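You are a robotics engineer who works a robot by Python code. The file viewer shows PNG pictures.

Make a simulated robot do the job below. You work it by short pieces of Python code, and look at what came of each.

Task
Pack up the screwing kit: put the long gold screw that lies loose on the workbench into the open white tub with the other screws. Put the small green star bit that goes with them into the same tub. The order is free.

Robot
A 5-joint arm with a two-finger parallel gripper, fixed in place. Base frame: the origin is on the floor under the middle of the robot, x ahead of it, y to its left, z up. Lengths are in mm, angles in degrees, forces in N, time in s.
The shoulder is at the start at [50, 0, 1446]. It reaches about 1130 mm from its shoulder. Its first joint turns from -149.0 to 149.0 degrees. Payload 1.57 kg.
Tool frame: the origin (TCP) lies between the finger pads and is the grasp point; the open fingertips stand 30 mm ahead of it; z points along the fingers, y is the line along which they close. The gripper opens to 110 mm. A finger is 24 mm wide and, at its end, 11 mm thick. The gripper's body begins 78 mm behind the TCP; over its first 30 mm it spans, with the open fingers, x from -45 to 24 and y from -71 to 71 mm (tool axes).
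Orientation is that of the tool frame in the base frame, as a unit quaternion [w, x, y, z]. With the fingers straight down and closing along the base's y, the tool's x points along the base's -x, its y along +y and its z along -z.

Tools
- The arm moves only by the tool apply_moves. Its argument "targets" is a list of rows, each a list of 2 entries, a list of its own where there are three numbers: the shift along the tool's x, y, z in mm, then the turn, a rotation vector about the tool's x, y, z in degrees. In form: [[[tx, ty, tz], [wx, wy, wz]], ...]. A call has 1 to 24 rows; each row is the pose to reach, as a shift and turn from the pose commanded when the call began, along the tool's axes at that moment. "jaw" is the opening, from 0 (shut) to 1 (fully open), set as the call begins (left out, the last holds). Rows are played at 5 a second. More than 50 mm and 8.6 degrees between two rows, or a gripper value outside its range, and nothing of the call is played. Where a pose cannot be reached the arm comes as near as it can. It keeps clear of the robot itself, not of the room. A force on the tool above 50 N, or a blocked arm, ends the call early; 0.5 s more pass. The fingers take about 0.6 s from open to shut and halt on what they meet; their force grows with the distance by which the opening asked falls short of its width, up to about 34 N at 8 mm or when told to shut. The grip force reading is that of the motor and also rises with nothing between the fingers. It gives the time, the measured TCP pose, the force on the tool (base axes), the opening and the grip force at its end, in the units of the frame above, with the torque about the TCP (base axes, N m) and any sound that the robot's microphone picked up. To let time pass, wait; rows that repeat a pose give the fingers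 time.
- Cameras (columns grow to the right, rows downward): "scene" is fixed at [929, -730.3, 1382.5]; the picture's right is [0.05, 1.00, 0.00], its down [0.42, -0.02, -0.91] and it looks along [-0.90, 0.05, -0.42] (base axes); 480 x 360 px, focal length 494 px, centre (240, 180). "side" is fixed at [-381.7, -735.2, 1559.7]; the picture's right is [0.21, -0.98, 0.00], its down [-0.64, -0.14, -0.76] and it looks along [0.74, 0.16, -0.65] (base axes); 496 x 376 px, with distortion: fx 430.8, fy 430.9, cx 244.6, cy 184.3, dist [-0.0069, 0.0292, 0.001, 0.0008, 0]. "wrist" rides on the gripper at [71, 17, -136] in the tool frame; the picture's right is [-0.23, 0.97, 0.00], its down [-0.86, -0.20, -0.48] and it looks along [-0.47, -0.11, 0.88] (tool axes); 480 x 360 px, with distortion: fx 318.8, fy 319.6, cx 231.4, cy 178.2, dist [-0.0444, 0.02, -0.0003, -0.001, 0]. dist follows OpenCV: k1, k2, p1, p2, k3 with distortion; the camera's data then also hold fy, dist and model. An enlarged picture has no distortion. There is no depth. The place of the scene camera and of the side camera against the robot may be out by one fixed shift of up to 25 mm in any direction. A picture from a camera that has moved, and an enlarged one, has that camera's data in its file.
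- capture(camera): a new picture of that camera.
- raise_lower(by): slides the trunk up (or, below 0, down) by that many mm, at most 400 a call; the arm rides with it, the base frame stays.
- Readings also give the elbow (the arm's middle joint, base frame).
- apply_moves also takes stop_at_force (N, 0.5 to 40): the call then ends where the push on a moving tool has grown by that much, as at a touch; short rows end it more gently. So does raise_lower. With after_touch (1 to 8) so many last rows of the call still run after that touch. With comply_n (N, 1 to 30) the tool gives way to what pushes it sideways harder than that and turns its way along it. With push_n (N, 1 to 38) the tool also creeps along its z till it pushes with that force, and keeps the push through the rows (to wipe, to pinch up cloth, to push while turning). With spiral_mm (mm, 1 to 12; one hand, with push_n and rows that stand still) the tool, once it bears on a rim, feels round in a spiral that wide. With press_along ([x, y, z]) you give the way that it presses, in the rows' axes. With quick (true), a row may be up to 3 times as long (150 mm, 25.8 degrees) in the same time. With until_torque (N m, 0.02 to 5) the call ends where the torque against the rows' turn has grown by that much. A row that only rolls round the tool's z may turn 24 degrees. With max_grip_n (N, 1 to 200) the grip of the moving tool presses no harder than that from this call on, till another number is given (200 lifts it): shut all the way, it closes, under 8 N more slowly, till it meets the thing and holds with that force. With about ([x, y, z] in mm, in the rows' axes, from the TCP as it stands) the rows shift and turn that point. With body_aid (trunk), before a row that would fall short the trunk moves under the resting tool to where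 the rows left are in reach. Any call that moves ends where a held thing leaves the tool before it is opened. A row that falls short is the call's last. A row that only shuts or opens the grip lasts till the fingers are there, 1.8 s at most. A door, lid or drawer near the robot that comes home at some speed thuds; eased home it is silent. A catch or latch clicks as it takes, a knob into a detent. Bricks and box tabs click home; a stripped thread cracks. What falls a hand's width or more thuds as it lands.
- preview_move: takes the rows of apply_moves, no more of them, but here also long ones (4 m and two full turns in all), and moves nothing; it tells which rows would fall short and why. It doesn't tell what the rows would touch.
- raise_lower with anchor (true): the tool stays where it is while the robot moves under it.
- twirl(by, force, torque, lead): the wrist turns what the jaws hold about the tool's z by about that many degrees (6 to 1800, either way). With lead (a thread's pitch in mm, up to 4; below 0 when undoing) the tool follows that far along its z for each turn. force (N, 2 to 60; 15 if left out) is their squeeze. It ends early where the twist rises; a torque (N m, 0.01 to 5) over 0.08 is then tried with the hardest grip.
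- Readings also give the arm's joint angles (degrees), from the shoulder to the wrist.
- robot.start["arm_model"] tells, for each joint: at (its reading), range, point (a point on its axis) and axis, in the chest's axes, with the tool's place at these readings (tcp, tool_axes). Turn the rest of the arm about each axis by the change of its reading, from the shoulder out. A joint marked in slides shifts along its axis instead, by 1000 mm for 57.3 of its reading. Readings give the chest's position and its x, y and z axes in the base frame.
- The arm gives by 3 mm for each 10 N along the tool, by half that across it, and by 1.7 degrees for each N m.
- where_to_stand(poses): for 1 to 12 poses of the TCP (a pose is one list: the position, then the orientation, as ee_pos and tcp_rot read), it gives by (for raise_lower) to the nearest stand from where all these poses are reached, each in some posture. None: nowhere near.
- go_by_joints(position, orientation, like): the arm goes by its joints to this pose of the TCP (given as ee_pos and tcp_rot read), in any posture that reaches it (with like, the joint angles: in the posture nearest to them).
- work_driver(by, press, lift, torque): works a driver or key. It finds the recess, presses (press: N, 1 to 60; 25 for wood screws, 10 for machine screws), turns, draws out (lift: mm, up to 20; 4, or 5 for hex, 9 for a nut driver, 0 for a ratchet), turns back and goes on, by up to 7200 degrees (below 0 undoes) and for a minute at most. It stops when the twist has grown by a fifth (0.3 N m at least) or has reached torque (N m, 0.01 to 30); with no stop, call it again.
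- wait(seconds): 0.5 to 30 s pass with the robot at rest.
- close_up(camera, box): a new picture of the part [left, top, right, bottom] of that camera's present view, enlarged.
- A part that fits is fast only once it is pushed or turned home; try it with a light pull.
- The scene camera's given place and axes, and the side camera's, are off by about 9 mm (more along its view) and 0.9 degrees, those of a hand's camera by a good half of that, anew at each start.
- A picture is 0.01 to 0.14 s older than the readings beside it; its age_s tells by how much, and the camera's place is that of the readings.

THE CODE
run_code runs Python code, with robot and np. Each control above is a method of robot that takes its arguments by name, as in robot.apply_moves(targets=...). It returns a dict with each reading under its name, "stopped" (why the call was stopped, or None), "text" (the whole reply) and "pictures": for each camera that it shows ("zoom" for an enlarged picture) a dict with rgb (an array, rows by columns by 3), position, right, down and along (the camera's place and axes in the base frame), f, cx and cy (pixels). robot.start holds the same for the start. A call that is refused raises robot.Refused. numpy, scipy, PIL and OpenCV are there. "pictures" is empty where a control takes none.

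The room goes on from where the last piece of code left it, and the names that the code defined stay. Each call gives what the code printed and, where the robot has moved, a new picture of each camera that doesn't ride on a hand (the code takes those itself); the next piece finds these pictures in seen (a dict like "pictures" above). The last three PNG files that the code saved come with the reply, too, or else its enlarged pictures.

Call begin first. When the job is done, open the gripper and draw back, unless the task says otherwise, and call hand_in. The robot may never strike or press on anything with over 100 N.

Request:
begin()

```text
The code runs in /workdir/runs/start0.
t: 0.0
ee_pos: [349.5, -559.5, 1207.9]
tcp_rot: [0.0, 0.0, 1.0, 0.0]
ft_force: [-0.4, 0.4, -0.6]
ft_torque: [0.02, 0.01, 0.05]
opening: 109.8
grasp_force: 0.1
joint angles: [61.9, 0.0, 0.0, 6.5, 0.0, -90.0, -61.9]
elbow: [301.3, -472.5, 1446.5]
trunk travel left (down, up): [-941.0, 29.0]
chest position: [0.4, 0.3, 1446.4]
chest axes: [[1.0, -0.0002, 0.0], [0.0002, 1.0, 0.0], [0.0, 0.0, 1.0]]
at 0 s; pictures: scene, side
```

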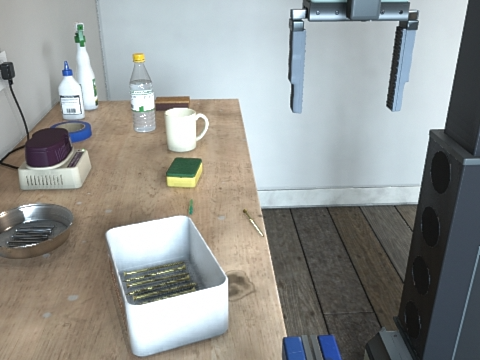

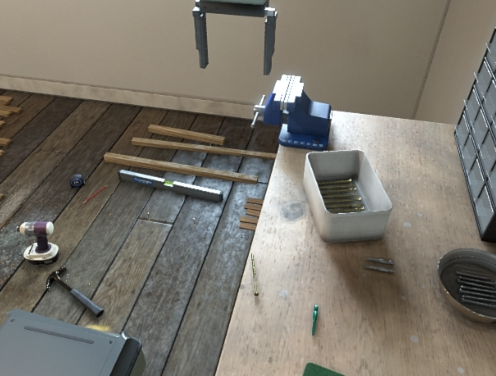

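```python
import numpy as np
from PIL import Image
for k,v in robot.start.items():
    if k!='pictures': print(k, v)
for k,p in robot.start['pictures'].items():
    print(k,{a:b for a,b in p.items() if a!='rgb'})
r=robot.close_up(camera='scene',box=[160,170,280,260]); Image.fromarray(r['pictures']['zoom']['rgb']).save('a.png')
r=robot.close_up(camera='side',box=[230,230,410,365]); Image.fromarray(r['pictures']['zoom']['rgb']).save('b.png')
r=robot.capture(camera='wrist'); Image.fromarray(r['pictures']['wrist']['rgb']).save('c.png')
print({a:b for a,b in r['pictures']['wrist'].items() if a!='rgb'})
```

```text
stopped None
text t: 0.0
ee_pos: [349.5, -559.5, 1207.9]
tcp_rot: [0.0, 0.0, 1.0, 0.0]
ft_force: [-0.4, 0.4, -0.6]
ft_torque: [0.02, 0.01, 0.05]
opening: 109.8
grasp_force: 0.1
joint angles: [61.9, 0.0, 0.0, 6.5, 0.0, -90.0, -61.9]
elbow: [301.3, -472.5, 1446.5]
trunk travel left (down, up): [-941.0, 29.0]
chest position: [0.4, 0.3, 1446.4]
chest axes: [[1.0, -0.0002, 0.0], [0.0002, 1.0, 0.0], [0.0, 0.0, 1.0]]
t 0.0
ee_pos [349.5, -559.5, 1207.9]
tcp_rot [0.0, 0.0, 1.0, 0.0]
ft_force [-0.4, 0.4, -0.6]
ft_torque [0.02, 0.01, 0.05]
opening 109.8
grasp_force 0.1
joint angles [61.9, 0.0, 0.0, 6.5, 0.0, -90.0, -61.9]
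elbow [301.3, -472.5, 1446.5]
trunk travel left (down, up) [-941.0, 29.0]
chest position [0.4, 0.3, 1446.4]
chest axes [[1.0, -0.0002, 0.0], [0.0002, 1.0, 0.0], [0.0, 0.0, 1.0]]
arm_model {'at': [61.9, 0.01, 0.0, 6.52, -0.01, -90.0, -61.89], 'range': [[-147.0, 147.0], [0.0, 0.0], [0.0, 0.0], [0.0, 22.0], [-164.0, 164.0], [-115.0, 115.0], [-172.0, 172.0]], 'point': [[50.0, 0.0, -109.8], [50.0, 0.0, 0.2], [238.4, -352.8, 0.2], [301.4, -470.8, 0.2], [301.4, -470.8, 0.2], [348.5, -559.0, 0.2], [348.5, -559.0, -64.8]], 'axis': [[0.0, 0.0, -1.0], [0.0, 0.0, 0.0], [0.0, 0.0, 0.0], [0.471, -0.8821, 0.0], [0.471, -0.8821, 0.0], [-0.8821, -0.471, 0.0001], [-0.0001, 0.0, -1.0]], 'slides': [False, False, False, True, False, False, False], 'tcp': [348.5, -559.0, -237.8], 'tool_axes': [[-1.0, 0.0001, 0.0001], [0.0001, 1.0, 0.0], [-0.0001, 0.0, -1.0]]}
scene {'position': array([ 929. , -730.3, 1382.5]), 'right': array([0.0527, 0.9986, 0.    ]), 'down': array([ 0.4224, -0.0223, -0.9061]), 'along': array([-0.9049,  0.0477, -0.423 ]), 'f': 494.5, 'cx': 240.0, 'cy': 180.0, 'age_s': 0.027}
wrist {'position': array([ 277.4, -543.6, 1342.2]), 'right': array([0.2272, 0.9739, 0.0021]), 'down': array([ 0.855 , -0.2005,  0.4784]), 'along': array([ 0.4663, -0.1069, -0.8781]), 'f': 318.8, 'cx': 231.4, 'cy': 178.2, 'fy': 319.6, 'dist': array([-0.0444,  0.02  , -0.0003, -0.001 ,  0.    ]), 'model': 'radial', 'age_s': 0.035}
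side {'position': array([-381.7, -735.2, 1559.7]), 'right': array([ 0.2134, -0.977 ,  0.    ]), 'down': array([-0.639 , -0.1396, -0.7565]), 'along': array([ 0.739 ,  0.1614, -0.654 ]), 'f': 430.8, 'cx': 244.6, 'cy': 184.3, 'fy': 430.9, 'dist': array([-0.0069,  0.0292,  0.001 ,  0.0008,  0.    ]), 'model': 'radial', 'age_s': 0.032}
{'position': array([ 277.4, -543.6, 1342.2]), 'right': array([0.2272, 0.9739, 0.0021]), 'down': array([ 0.855 , -0.2005,  0.4784]), 'along': array([ 0.4663, -0.1069, -0.8781]), 'f': 318.8, 'cx': 231.4, 'cy': 178.2, 'fy': 319.6, 'dist': array([-0.0444,  0.02  , -0.0003, -0.001 ,  0.    ]), 'model': 'radial', 'age_s': 0.035}
at 0 s; pictures: a.png, b.png, c.png
```

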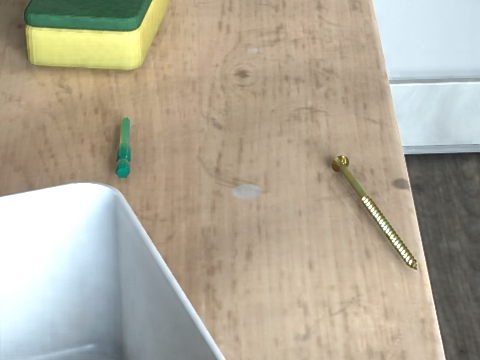

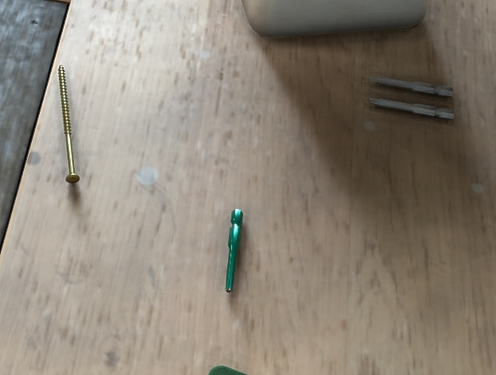

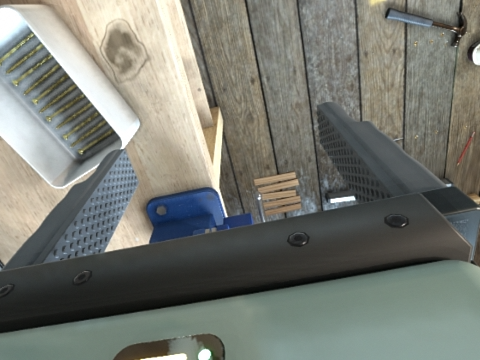

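```python
import cv2
from scipy.spatial.transform import Rotation as R
def ray(p,u,v):
    if 'dist' in p and p.get('dist') is not None:
        K=np.array([[p['f'],0,p['cx']],[0,p.get('fy',p['f']),p['cy']],[0,0,1.]])
        x,y=cv2.undistortPoints(np.array([[[u,v]]],float),K,np.array(p['dist'],float))[0,0]
    else:
        x=(u-p['cx'])/p['f']; y=(v-p['cy'])/p.get('fy',p['f'])
    d=np.array(p['along'])+x*np.array(p['right'])+y*np.array(p['down'])
    return np.array(p['position'],float), d/np.linalg.norm(d)
def tri(*rays):
    A=np.zeros((3,3));b=np.zeros(3)
    for o,d in rays:
        M=np.eye(3)-np.outer(d,d);A+=M;b+=M@o
    x=np.linalg.solve(A,b)
    return x.round(1),[round(float(np.linalg.norm(np.cross(x-o,d))),1) for o,d in rays]
def onz(p,u,v,z):
    o,d=ray(p,u,v); return (o+d*(z-o[2])/d[2]).round(1)
def proj(p,X):
    d=np.array(X,float)-p['position']; z=d@p['along']; x=d@p['right']/z; y=d@p['down']/z
    if p.get('dist') is not None:
        k1,k2,p1,p2,k3=p['dist']; r2=x*x+y*y; s=1+k1*r2+k2*r2*r2
        x,y=x*s+2*p1*x*y+p2*(r2+2*x*x), y*s+p1*(r2+2*y*y)+2*p2*x*y
    return np.array([p['cx']+p['f']*x,p['cy']+p.get('fy',p['f'])*y])
S=robot.start['pictures']['scene'];D=robot.start['pictures']['side']
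pts={'head':((245,210.5),(256.1,294.6)),'tip':((263.75,236.75),(252.5,253.9)),
'bit_tip':((191.5,199.5),(230+229/2.756,230+291/2.756)),'bit_back':((190.5,213.5),(230+237/2.756,230+211/2.756)),
'tub_farR':((188,216),(322,214)),'tub_farL':((107,231),(391,208)),'tub_nearR':((227,281),(307,153)),'tub_nearL':((127,307),(361,150))}
for k,(a,b) in pts.items(): print(k,tri(ray(S,*a),ray(D,*b)))
Image.fromarray(S['rgb']).resize((1440,1080),Image.LANCZOS).save('a.png')
Image.fromarray(D['rgb']).resize((1488,1128),Image.LANCZOS).save('b.png')
```

```text
head (array([  62.5, -666.8,  911. ]), [7.9, 7.9])
tip (array([ 155.9, -639.8,  906.4]), [6.3, 6.3])
bit_tip (array([   7.3, -774.2,  908.8]), [8.8, 8.8])
bit_back (array([  64.6, -774.1,  907.1]), [8.9, 8.9])
tub_farR (array([ 215.8, -766.3,  985.5]), [11.8, 11.8])
tub_farL (array([ 261.9, -891.5,  986.5]), [9.2, 9.2])
tub_nearR (array([ 396.9, -712.9,  988.2]), [6.4, 6.4])
tub_nearL (array([ 441.5, -833.2,  985.4]), [9.5, 9.5])
at 0 s; pictures: a.png, b.png
```

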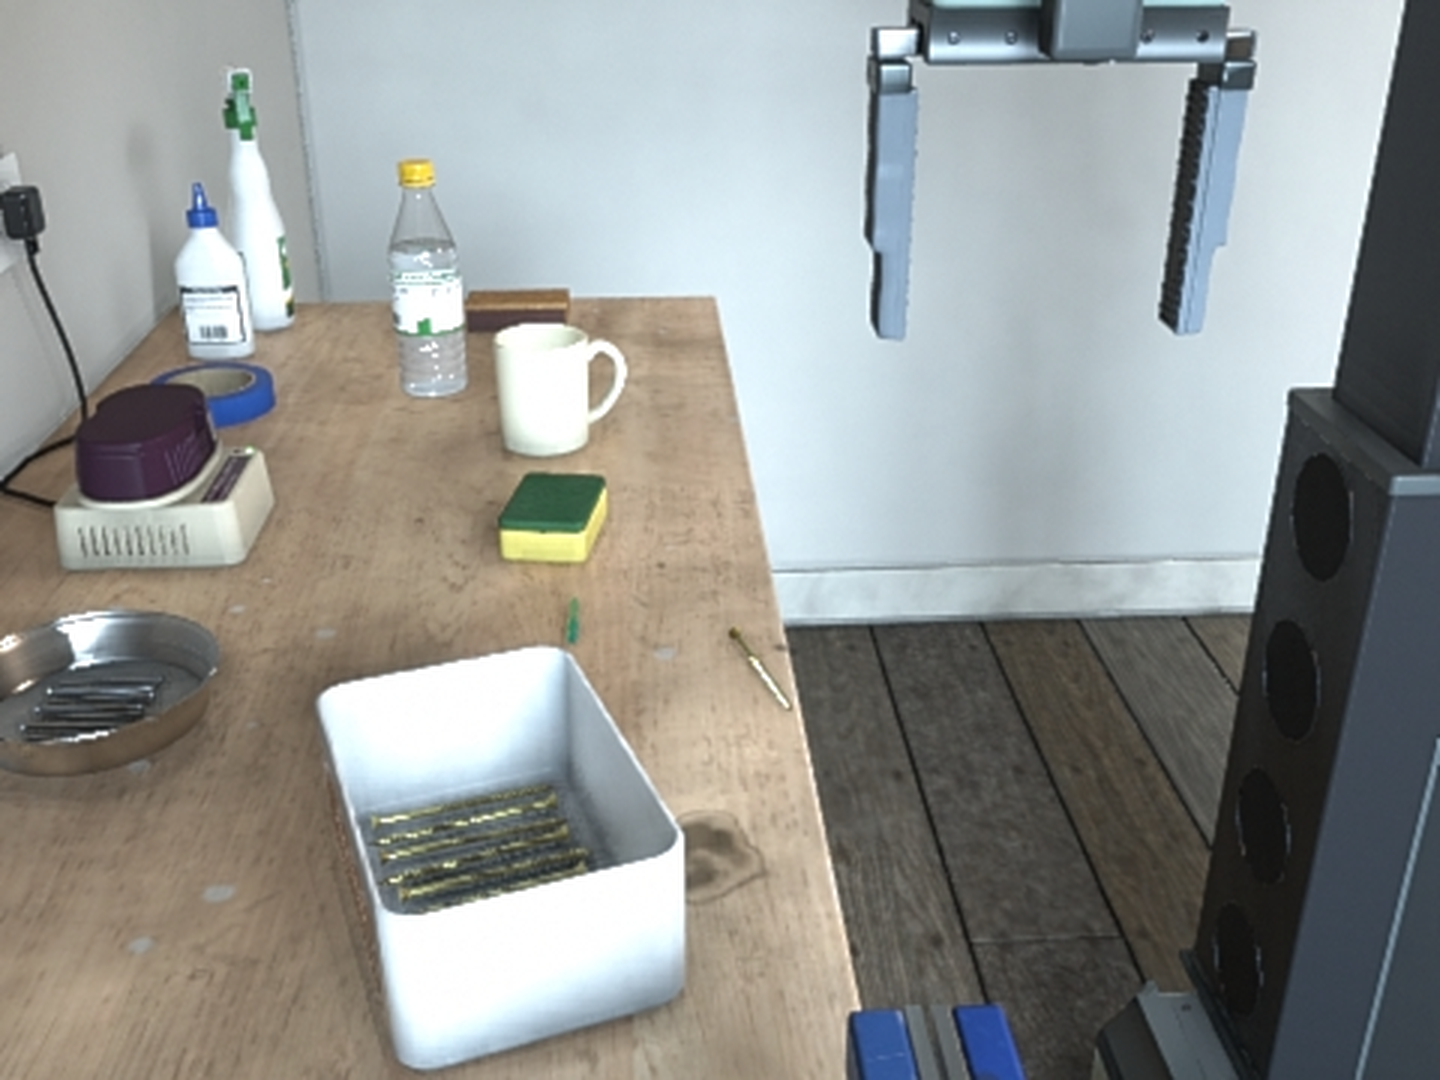

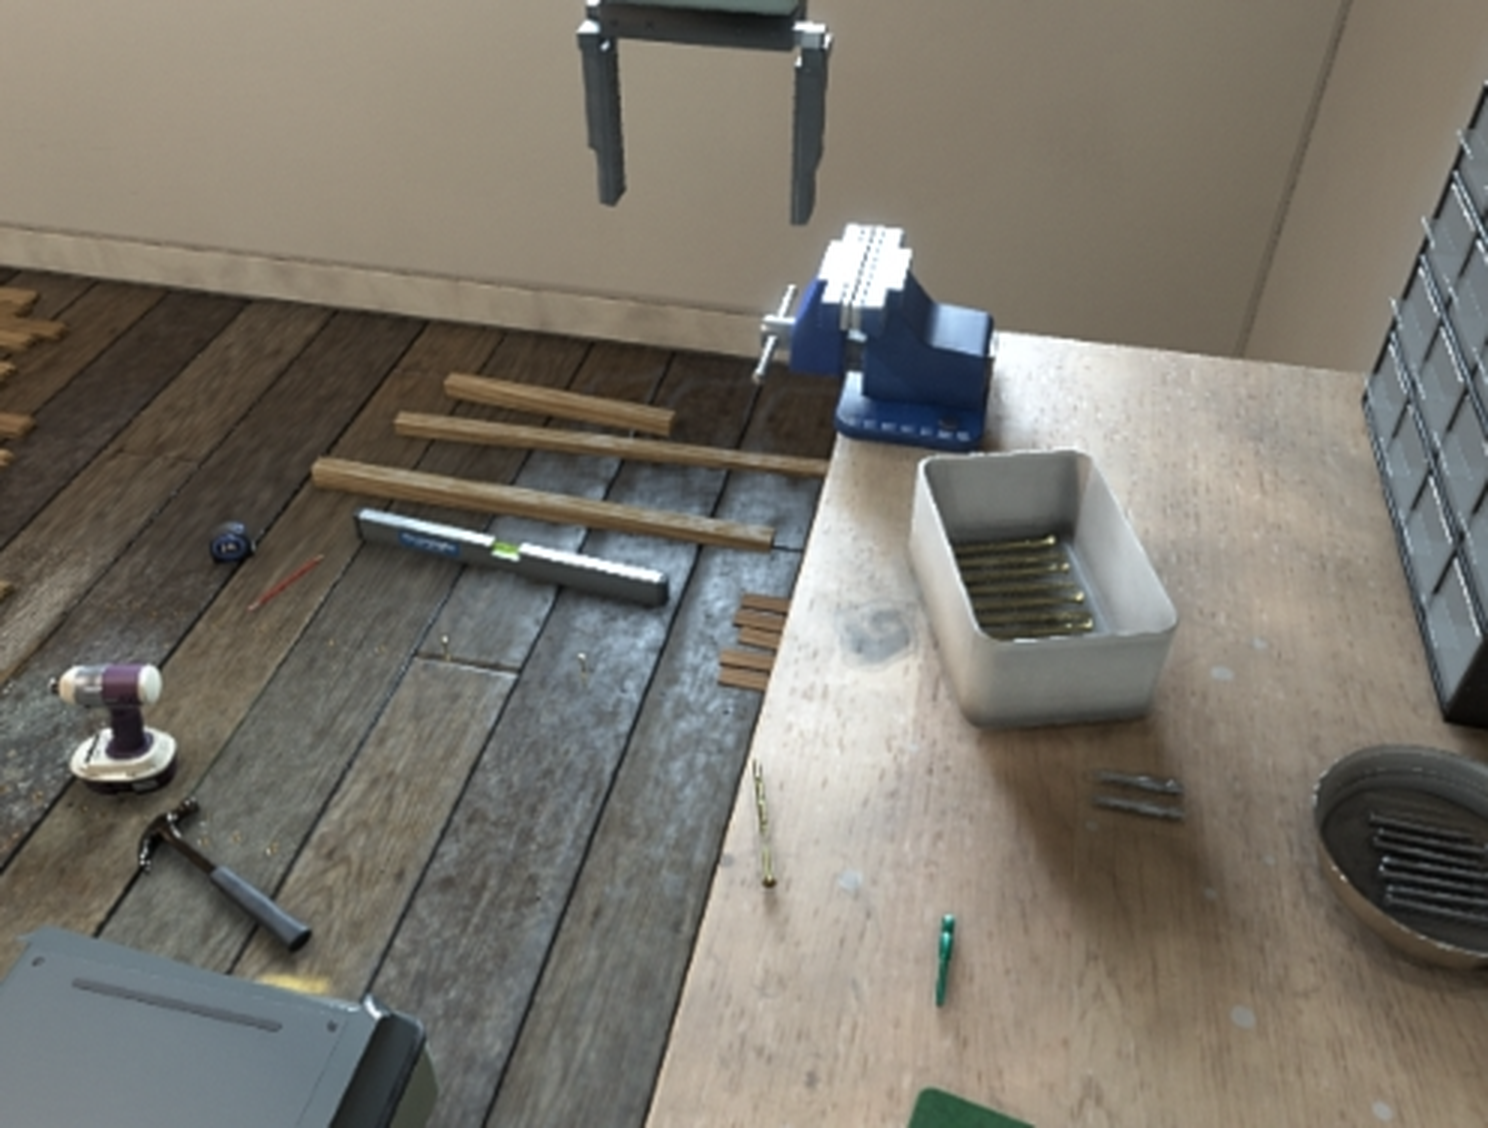

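```python
st={'pos':np.array(robot.start['ee_pos'],float),'q':robot.start['tcp_rot']}
def Rq(q): return R.from_quat([q[1],q[2],q[3],q[0]])
def qR(r):
    x,y,z,w=r.as_quat(); return [float(w),float(x),float(y),float(z)]
R0=Rq([0,0,1,0])
def Ryaw(a): return R.from_euler('z',a,degrees=True)*R0
last=robot.start
def show(r):
    global last
    last=r
    print({k:r.get(k) for k in ['t','ee_pos','tcp_rot','ft_force','opening','grasp_force','joint angles','stopped','trunk travel left (down, up)']})
    for k in r:
        if 'sound' in k or 'hear' in k: print(k,r[k])
def rows_to(P,Rt=None,step=30,astep=6,P0=None,Rc=None):
    P0=np.array(last['ee_pos'],float) if P0 is None else P0
    Rc=Rq(last['tcp_rot']) if Rc is None else Rc
    Rt=Rc if Rt is None else Rt
    d=Rc.inv().apply(np.array(P,float)-P0); w=np.degrees((Rc.inv()*Rt).as_rotvec())
    n=int(max(1,np.ceil(np.linalg.norm(d)/step),np.ceil(np.linalg.norm(w)/astep)))
    return [[(d*i/n).tolist(),(w*i/n).tolist()] for i in range(1,n+1)]
print(robot.preview_move(targets=rows_to([110,-690,1208]))['text'])
print(robot.preview_move(targets=rows_to([110,-690,1100]))['text'])
print(robot.where_to_stand(poses=[[110,-653,930,0,0,1,0]])['text'])
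```

```text
every row is in reach
would fall short: row 1, 2, 3, 4, 5, 6, 7, 8, 9, 10 (row 1: the arm can't take that pose from this posture; short by 26.0 mm and 0.0 degrees; no clear posture reaches the last pose from here; with body_aid the robot looks for a place from which the rows are in reach)
by: None
at 0 s; pictures: scene, side
```

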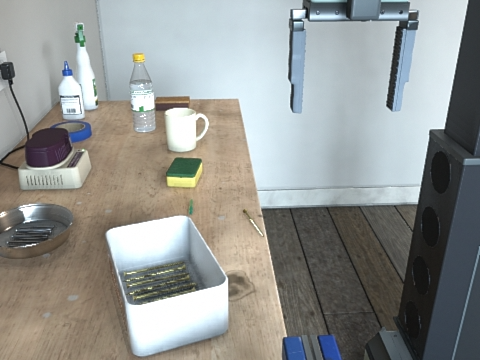

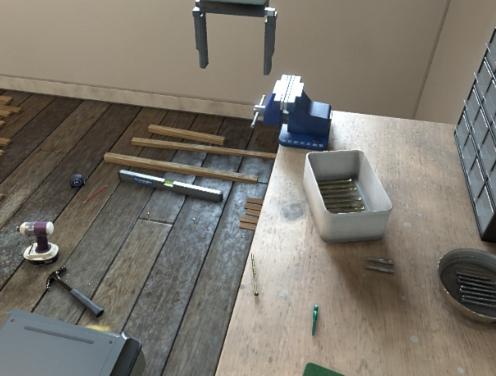

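```python
for z in [1208,1150,1100,1000,950,930]:
    print(z,robot.where_to_stand(poses=[[110,-653,z,0,0,1,0]])['text'])
r=robot.apply_moves(targets=rows_to([60,-690,1208])); show(r); print(r['text'])
def wrist(name='w.png',scale=2):
    p=robot.capture(camera='wrist')['pictures']['wrist']
    Image.fromarray(p['rgb']).resize((480*scale,360*scale),Image.LANCZOS).save(name)
    return p
W1=wrist()
```

```text
1208 by: 0.0
1150 by: None
1100 by: None
1000 by: None
950 by: None
930 by: None
{'t': 2.9, 'ee_pos': [58.5, -688.4, 1207.8], 'tcp_rot': [0.0, 0.0, 1.0, 0.0], 'ft_force': [0.2, -0.5, -0.5], 'opening': 109.8, 'grasp_force': 0.1, 'joint angles': [89.3, 0.0, 0.0, 9.7, 0.0, -90.0, -89.3], 'stopped': None, 'trunk travel left (down, up)': [-941.0, 29.0]}
t: 2.9
ee_pos: [58.5, -688.4, 1207.8]
tcp_rot: [0.0, 0.0, 1.0, 0.0]
ft_force: [0.2, -0.5, -0.5]
ft_torque: [-0.01, 0.0, 0.02]
opening: 109.8
grasp_force: 0.1
joint angles: [89.3, 0.0, 0.0, 9.7, 0.0, -90.0, -89.3]
elbow: [56.5, -588.4, 1447.4]
joints allow a turn about the tool's z of: [0.0, 0.0]
trunk travel left (down, up): [-941.0, 29.0]
chest position: [0.3, 0.3, 1446.4]
chest axes: [[1.0, -0.0002, 0.0001], [0.0002, 1.0, 0.0], [-0.0001, 0.0, 1.0]]
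at 3 s; pictures: scene, side, w.png
```

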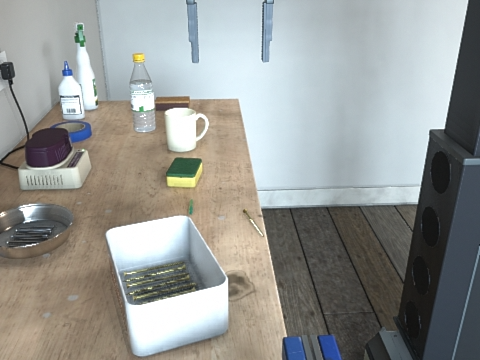

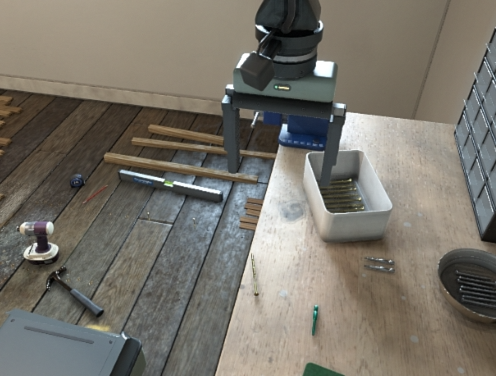

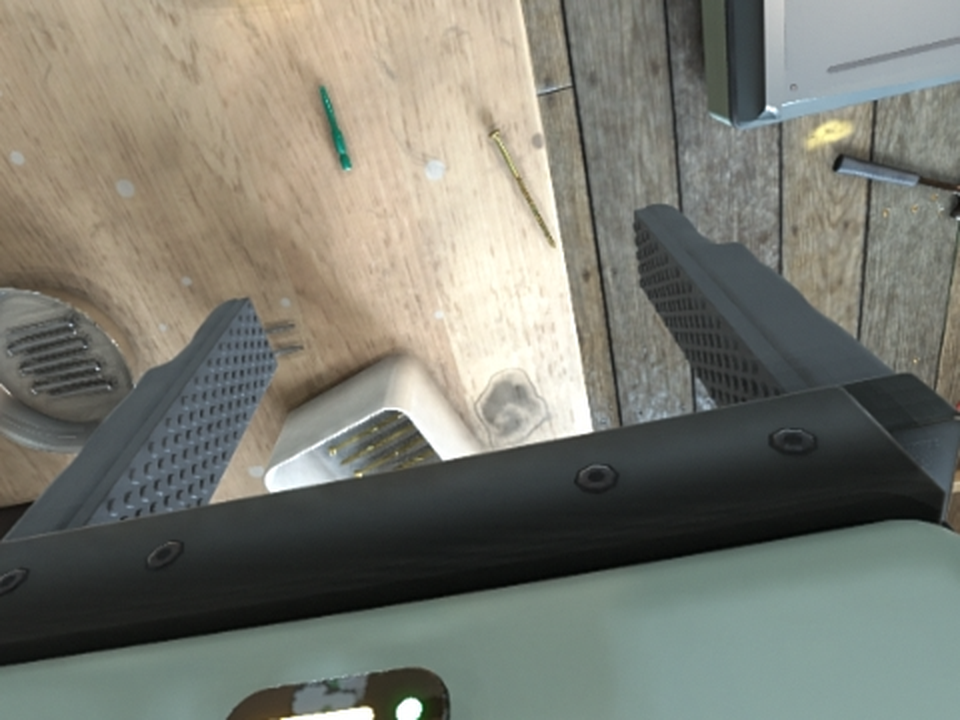

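```python
def zoom(cam,box,name):
    p=robot.close_up(camera=cam,box=[int(b) for b in box])['pictures']['zoom']
    Image.fromarray(p['rgb']).save(name); return p
Z1=zoom('wrist',[140,25,300,145],'z1.png')
r=robot.raise_lower(by=-150); show(r)
W2=wrist()
print({a:b for a,b in Z1.items() if a!='rgb'},Z1['rgb'].shape)
```

```text
{'t': 5.0, 'ee_pos': [58.8, -688.9, 1058.0], 'tcp_rot': [0.0, 0.0, 1.0, 0.0], 'ft_force': [0.3, 1.2, 1.2], 'opening': 109.8, 'grasp_force': 0.0, 'joint angles': [89.3, 0.0, 0.0, 9.7, 0.0, -90.0, -89.3], 'stopped': None, 'trunk travel left (down, up)': [-791.0, 179.0]}
{'position': array([ -11.6, -672.7, 1342.8]), 'right': array([2.279e-01, 9.737e-01, 2.000e-04]), 'down': array([ 0.8544, -0.2001,  0.4795]), 'along': array([ 0.4669, -0.1091, -0.8775]), 'f': 941.3, 'cx': 273.7, 'cy': 456.2, 'age_s': 0.026} (358, 480, 3)
at 5 s; pictures: scene, side, z1.png, w.png
```

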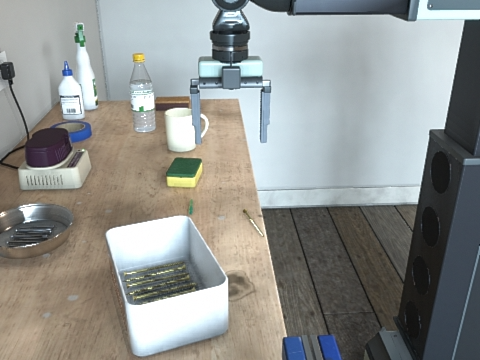

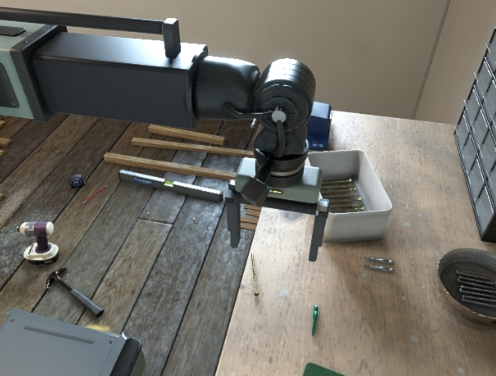

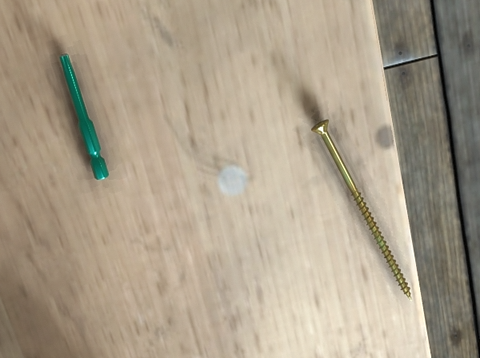

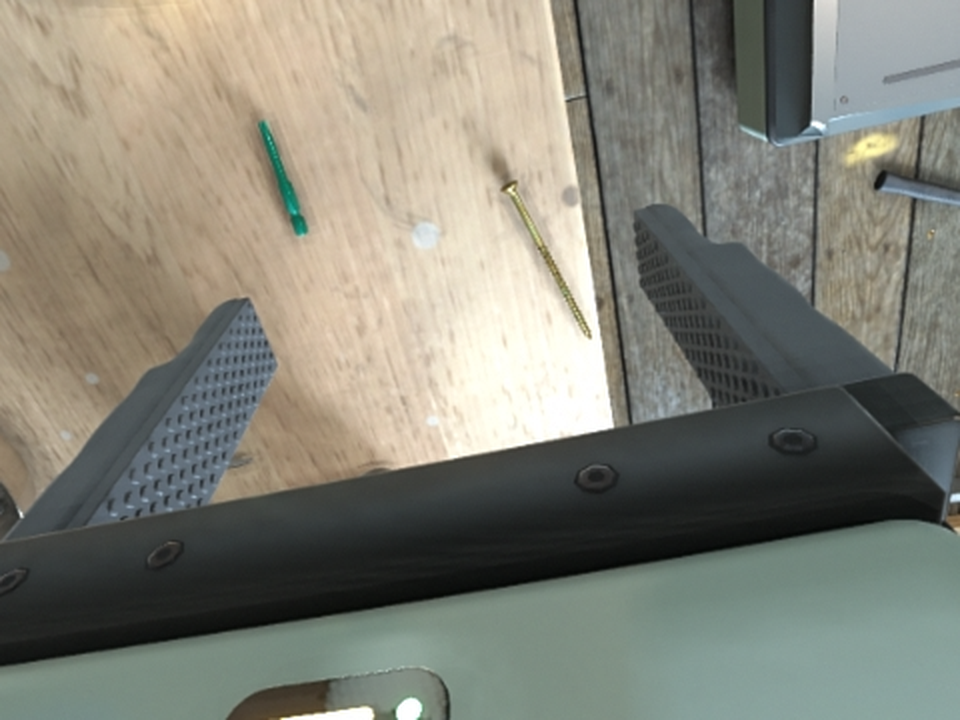

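```python
Z2=zoom('wrist',[110,40,310,190],'z2.png')
r=robot.apply_moves(targets=rows_to([30,-775,1058])); show(r)
W3=wrist()
for X in ([62,-667,905],[156,-640,905],[7,-774,905],[65,-774,905]): print(proj(W3,X))
Z3=zoom('wrist',[190,40,430,220],'z3.png')
```

```text
{'t': 6.4, 'ee_pos': [29.4, -773.4, 1057.9], 'tcp_rot': [0.0, 0.0, 1.0, 0.0], 'ft_force': [-0.2, -0.4, -0.1], 'opening': 109.8, 'grasp_force': 0.1, 'joint angles': [91.6, 0.0, 0.0, 14.6, 0.0, -90.0, -91.5], 'stopped': None, 'trunk travel left (down, up)': [-791.0, 179.0]}
[355.6411572  103.57269681]
[385.5150388  184.20922717]
[228.94328588  70.11539727]
[243.0210113 131.3856894]
at 6 s; pictures: scene, side, z2.png, w.png, z3.png
```

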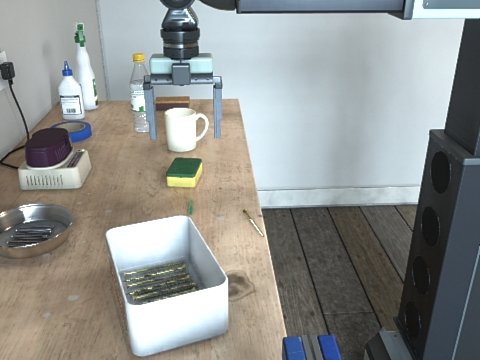

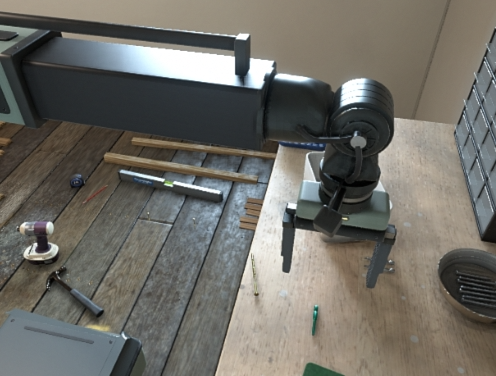

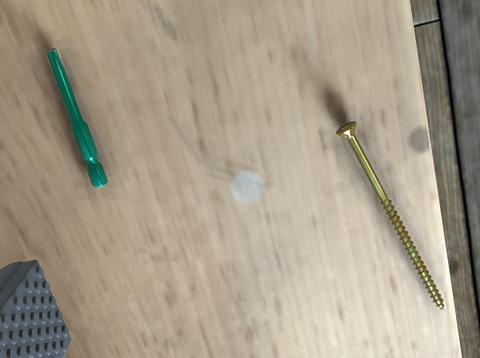

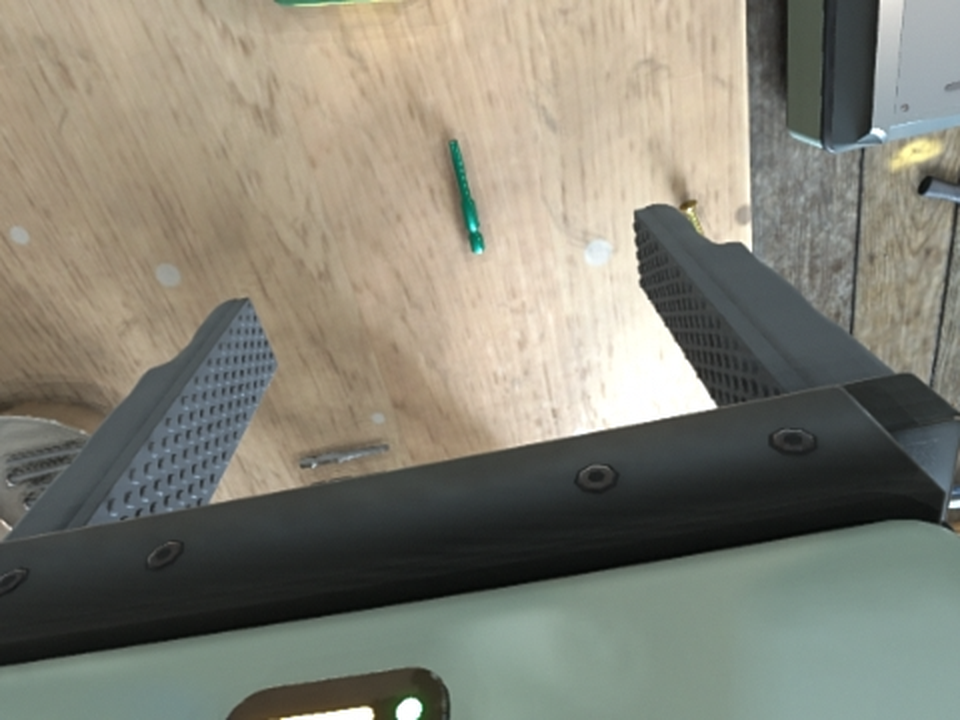

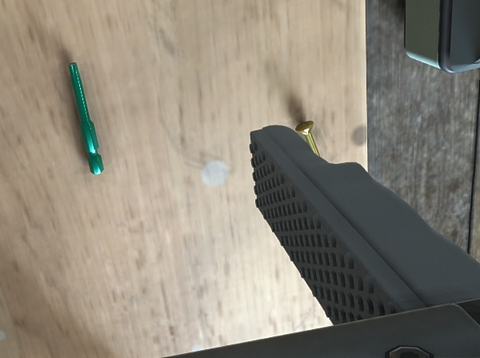

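```python
obs={'head':[(Z1,319.5,125),(Z2,346,127.5),(Z3,304,126)],
'tip':[(Z1,410,297),(Z2,443,309)],
'btip':[(Z1,64.5,56),(Z2,52,50),(Z3,72.5,63.5)],
'bback':[(Z1,102,178),(Z2,100,185),(Z3,97.5,173)],
'spot':[(Z1,232,181),(Z2,246.5,186.5),(Z3,214.5,173.5)],
'dark':[(Z1,385,137),(Z2,419,140),(Z3,360,135)]}
for k,o in obs.items():
    print(k,tri(*[ray(*a) for a in o]),[onz(*a,903) for a in o])
print('edge',onz(Z2,410,0,900),onz(Z2,455,320,900))
```

```text
head (array([  68.6, -668.5,  874.4]), [0.8, 0.8, 0.5]) [array([  63. , -669.1,  903. ]), array([  61.8, -668.3,  903. ]), array([  59. , -677.1,  903. ])]
tip (array([ 158.9, -640.8,  882.8]), [0.3, 0.3]) [array([ 151.5, -642.5,  903. ]), array([ 147.7, -642.6,  903. ])]
btip (array([  12. , -777.8,  870.9]), [0.4, 0.2, 0.3]) [array([  10. , -770.5,  903. ]), array([   9.8, -767.3,  903. ]), array([   6.9, -776.2,  903. ])]
bback (array([  68.7, -777.4,  874.6]), [0.9, 0.5, 0.8]) [array([  63. , -770.9,  903. ]), array([  61.8, -767.8,  903. ]), array([  59.5, -776.4,  903. ])]
spot (array([  85.2, -716.1,  870. ]), [0.7, 0.5, 0.5]) [array([  77.9, -713.2,  903. ]), array([  75.6, -711.3,  903. ]), array([  72.7, -721. ,  903. ])]
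dark (array([  81.9, -638.9,  870. ]), [0.7, 0.8, 0.3]) [array([  74.7, -641.5,  903. ]), array([  72.9, -641.8,  903. ]), array([  69.4, -651.6,  903. ])]
edge [  23.2 -637.2  900. ] [ 156.  -637.9  900. ]
at 6 s; pictures: none, as the robot has not moved
```

```python
r=robot.raise_lower(by=40); show(r)
rows=rows_to([300,-790,1098]); print(robot.preview_move(targets=rows)['text'])
r=robot.apply_moves(targets=rows); show(r)
W4=wrist('w4.png')
r=robot.apply_moves(targets=rows_to([370,-780,1098])); show(r)
W5=wrist('w5.png')
```

```text
{'t': 7.3, 'ee_pos': [29.1, -775.8, 1099.0], 'tcp_rot': [0.0, 0.0, 1.0, 0.0], 'ft_force': [-0.4, -0.4, 0.2], 'opening': 109.8, 'grasp_force': 0.0, 'joint angles': [91.6, 0.0, 0.0, 14.6, 0.0, -90.0, -91.5], 'stopped': None, 'trunk travel left (down, up)': [-831.0, 139.0]}
every row is in reach
{'t': 9.7, 'ee_pos': [299.6, -787.5, 1098.4], 'tcp_rot': [0.0, 0.0, 1.0, 0.0], 'ft_force': [0.2, -0.2, -0.3], 'opening': 109.8, 'grasp_force': 0.1, 'joint angles': [72.3, 0.0, 0.0, 17.6, -0.1, -90.1, -72.3], 'stopped': None, 'trunk travel left (down, up)': [-831.0, 139.0]}
{'t': 10.7, 'ee_pos': [372.1, -780.7, 1098.5], 'tcp_rot': [0.0, 0.0, 1.0, 0.0], 'ft_force': [0.7, -0.1, -1.4], 'opening': 109.8, 'grasp_force': 0.1, 'joint angles': [67.6, 0.0, 0.0, 18.6, -0.1, -90.0, -67.6], 'stopped': None, 'trunk travel left (down, up)': [-831.0, 139.0]}
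at 11 s; pictures: scene, side, w4.png, w5.png
```

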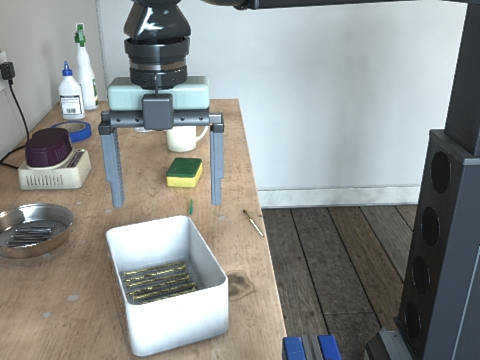

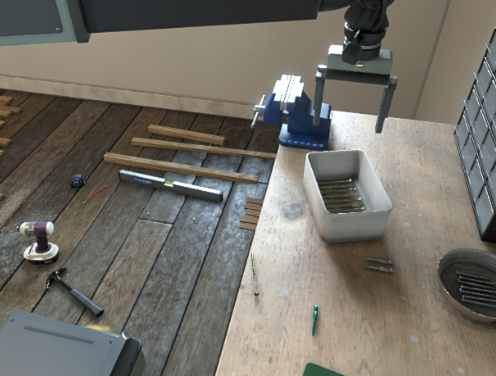

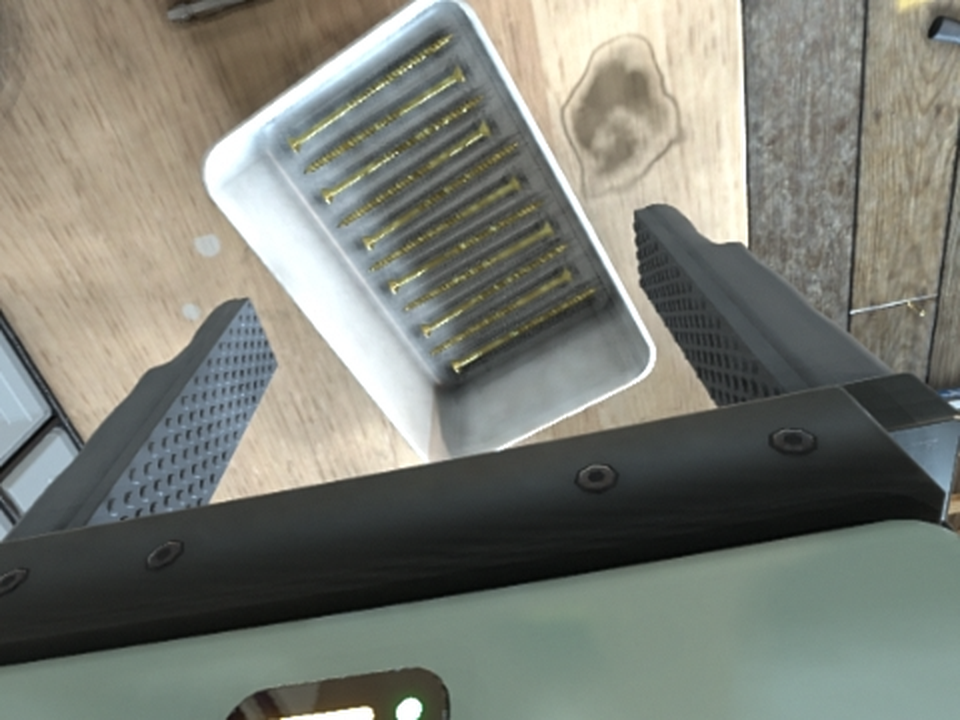

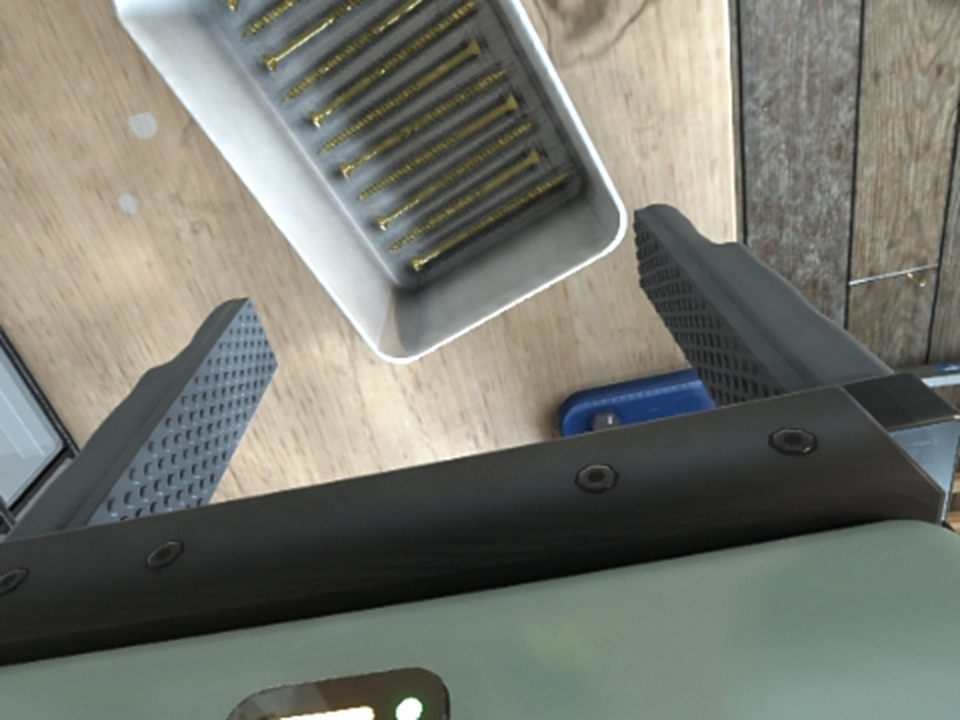

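```python
h=lambda u,v:((u+.5)/2-.5,(v+.5)/2-.5)
for k,a,b in [('head11',(456,368),(417,265)),('head9',(427,331),(383,223)),('head3',(326,197),(269,62)),('spot',(207,245),(142,125)),('rimcorner',(654,362),(625,222)),('headR',(568,275),(534,158))]:
    print(k,tri(ray(W4,*h(*a)),ray(W5,*h(*b))))
for z in (945,955):
  print(z,[onz(W4,*h(*a),z) for a in [(204,170),(455,-2),(654,362),(300,88),(380,28),(260,260),(400,430),(520,105),(620,290),(520,440),(620,390)]],onz(W5,*h(398,361),z))
print([onz(W4,*h(*a),876) for a in [(294,145),(452,37),(456,368),(594,291),(368,244),(522,145)]])
```

```text
head11 (array([ 419.3, -820.8,  888.8]), [0.1, 0.1])
head9 (array([ 392. , -832.8,  885.8]), [0.4, 0.4])
head3 (array([ 299.7, -864.3,  889.8]), [0.1, 0.1])
spot (array([ 312.4, -944.5,  878.6]), [0.4, 0.4])
rimcorner (array([ 392.9, -717.2,  970.3]), [0.1, 0.1])
headR (array([ 377.1, -743.9,  882.5]), [0.6, 0.6])
945 [array([ 264.3, -898.8,  945. ]), array([ 224.6, -773.9,  945. ]), array([ 408.5, -712. ,  945. ]), array([ 242.1, -845.3,  945. ]), array([ 228.1, -805.9,  945. ]), array([ 309.9, -890.1,  945. ]), array([ 419.4, -851.8,  945. ]), array([ 270. , -756.3,  945. ]), array([ 364.4, -724.7,  945. ]), array([ 441.1, -789. ,  945. ]), array([ 421.4, -731.2,  945. ])] [ 448.3 -835.1  945. ]
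955 [array([ 263.1, -894.4,  955. ]), array([ 224.8, -773.8,  955. ]), array([ 402.3, -714.1,  955. ]), array([ 241.7, -842.7,  955. ]), array([ 228.2, -804.8,  955. ]), array([ 307.1, -886. ,  955. ]), array([ 412.9, -849.1,  955. ]), array([ 268.6, -756.9,  955. ]), array([ 359.7, -726.4,  955. ]), array([ 433.8, -788.4,  955. ]), array([ 414.8, -732.6,  955. ])] [ 443.2 -832.7  955. ]
[array([ 271.4, -875.9,  876. ]), array([ 239.8, -779.9,  876. ]), array([ 426.4, -822.6,  876. ]), array([ 393.5, -728.9,  876. ]), array([ 334.2, -853.2,  876. ]), array([ 299.8, -755.4,  876. ])]
at 11 s; pictures: none, as the robot has not moved
```

```python
r=robot.apply_moves(targets=rows_to([42,-777,1098]),jaw=0.3); show(r)
W6=wrist('w6.png')
r=robot.raise_lower(by=-155); show(r)
W7=wrist('w7.png')
Z7=zoom('wrist',[150,70,310,190],'z7.png')
```

```text
{'t': 13.6, 'ee_pos': [41.3, -776.9, 1098.0], 'tcp_rot': [0.001, 0.0, 1.0, 0.0], 'ft_force': [-0.3, 0.7, 0.0], 'opening': 33.1, 'grasp_force': 0.1, 'joint angles': [90.7, 0.0, 0.0, 14.7, 0.1, -89.9, -90.7], 'stopped': None, 'trunk travel left (down, up)': [-831.0, 139.0]}
{'t': 15.9, 'ee_pos': [40.5, -777.1, 943.5], 'tcp_rot': [0.0, 0.001, 1.0, -0.001], 'ft_force': [0.2, 0.0, 0.2], 'opening': 33.1, 'grasp_force': 0.0, 'joint angles': [90.6, 0.0, 0.0, 14.7, 0.0, -89.9, -90.6], 'stopped': None, 'trunk travel left (down, up)': [-676.0, 294.0]}
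at 16 s; pictures: scene, side, w6.png, w7.png, z7.png
```

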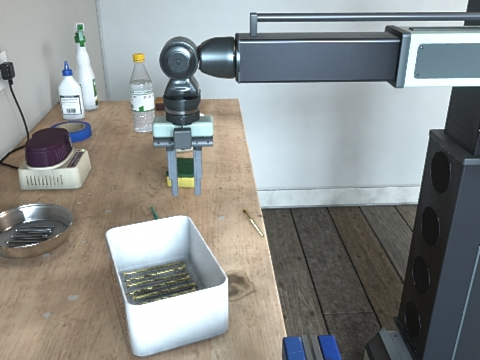

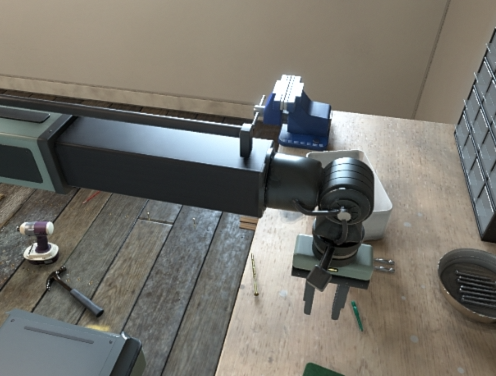

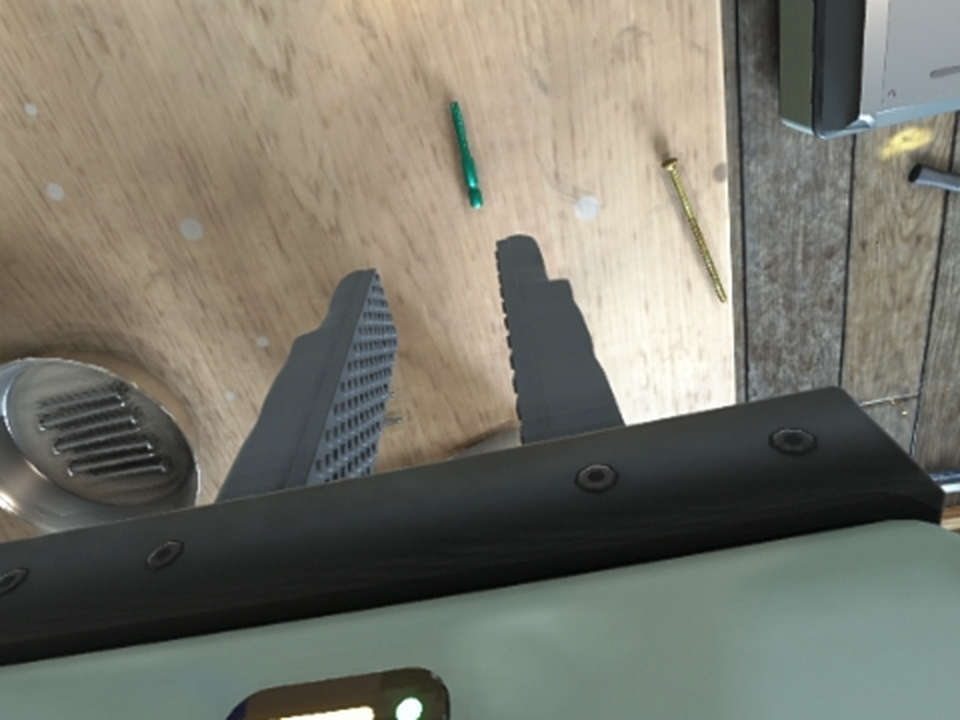

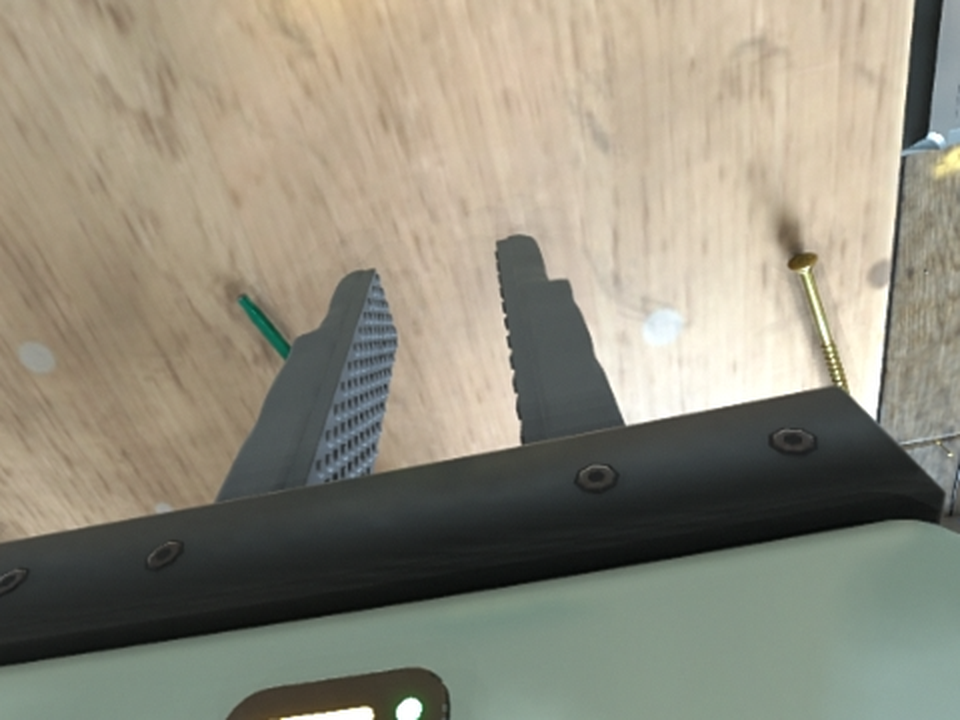

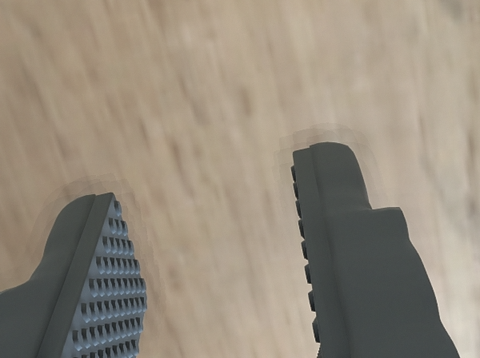

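```python
print(r['text'])
for k,a,b in [('spot',(587,207),(662,326)),('spot2',(191,229),(36,357)),('head',(669,161),(802,261)),('dark',(720,172),(880,274))]:
    print(k,tri(ray(W6,*h(*a)),ray(W7,*h(*b))))
print('bit W6',onz(W6,*h(454,102),875),onz(W6,*h(477,206),875),'W7 tip',onz(W7,*h(242,297),875))
Za=zoom('side',[290,270,400,352],'a.png')
r=robot.wait(seconds=2); show(r); print(r['text'])
Zb=zoom('side',[290,270,400,352],'b.png')
Zc=zoom('scene',[130,160,230,235],'c.png')
```

```text
t: 15.9
ee_pos: [40.5, -777.1, 943.5]
tcp_rot: [0.0, 0.001, 1.0, -0.001]
ft_force: [0.2, 0.0, 0.2]
ft_torque: [-0.03, 0.0, 0.01]
opening: 33.1
grasp_force: 0.0
joint angles: [90.6, 0.0, 0.0, 14.7, 0.0, -89.9, -90.6]
elbow: [41.2, -677.6, 1182.1]
trunk travel left (down, up): [-676.0, 294.0]
chest position: [-0.6, 0.2, 1180.7]
chest axes: [[1.0, -0.0001, 0.0001], [0.0001, 1.0, 0.0001], [-0.0001, -0.0001, 1.0]]
spot (array([  79.5, -716.7,  881.3]), [0.2, 0.2])
spot2 (array([  43.7, -943.4,  870.8]), [0.9, 0.9])
head (array([  63.2, -671.6,  886.9]), [0.4, 0.4])
dark (array([  76.9, -642.8,  880.6]), [0.3, 0.3])
bit W6 [  10.  -776.7  875. ] [  67. -777.  875.] W7 tip [  38.5 -855.6  875. ]
{'t': 18.2, 'ee_pos': [40.5, -777.0, 943.5], 'tcp_rot': [0.0, 0.001, 1.0, -0.001], 'ft_force': [-0.1, 0.3, 0.5], 'opening': 33.1, 'grasp_force': 0.0, 'joint angles': [90.6, 0.0, 0.0, 14.7, 0.0, -89.9, -90.6], 'stopped': None, 'trunk travel left (down, up)': [-676.0, 294.0]}
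t: 18.2
ee_pos: [40.5, -777.0, 943.5]
tcp_rot: [0.0, 0.001, 1.0, -0.001]
ft_force: [-0.1, 0.3, 0.5]
mean force: [-0.13, 0.17, -0.18]
ft_torque: [-0.02, -0.03, -0.01]
opening: 33.1
grasp_force: 0.0
joint angles: [90.6, 0.0, 0.0, 14.7, 0.0, -89.9, -90.6]
elbow: [41.2, -677.6, 1182.1]
trunk travel left (down, up): [-676.0, 294.0]
chest position: [-0.6, 0.3, 1180.6]
chest axes: [[1.0, 0.0, 0.0001], [0.0, 1.0, 0.0], [-0.0001, 0.0, 1.0]]
at 18 s; pictures: scene, side, a.png, b.png, c.png
```

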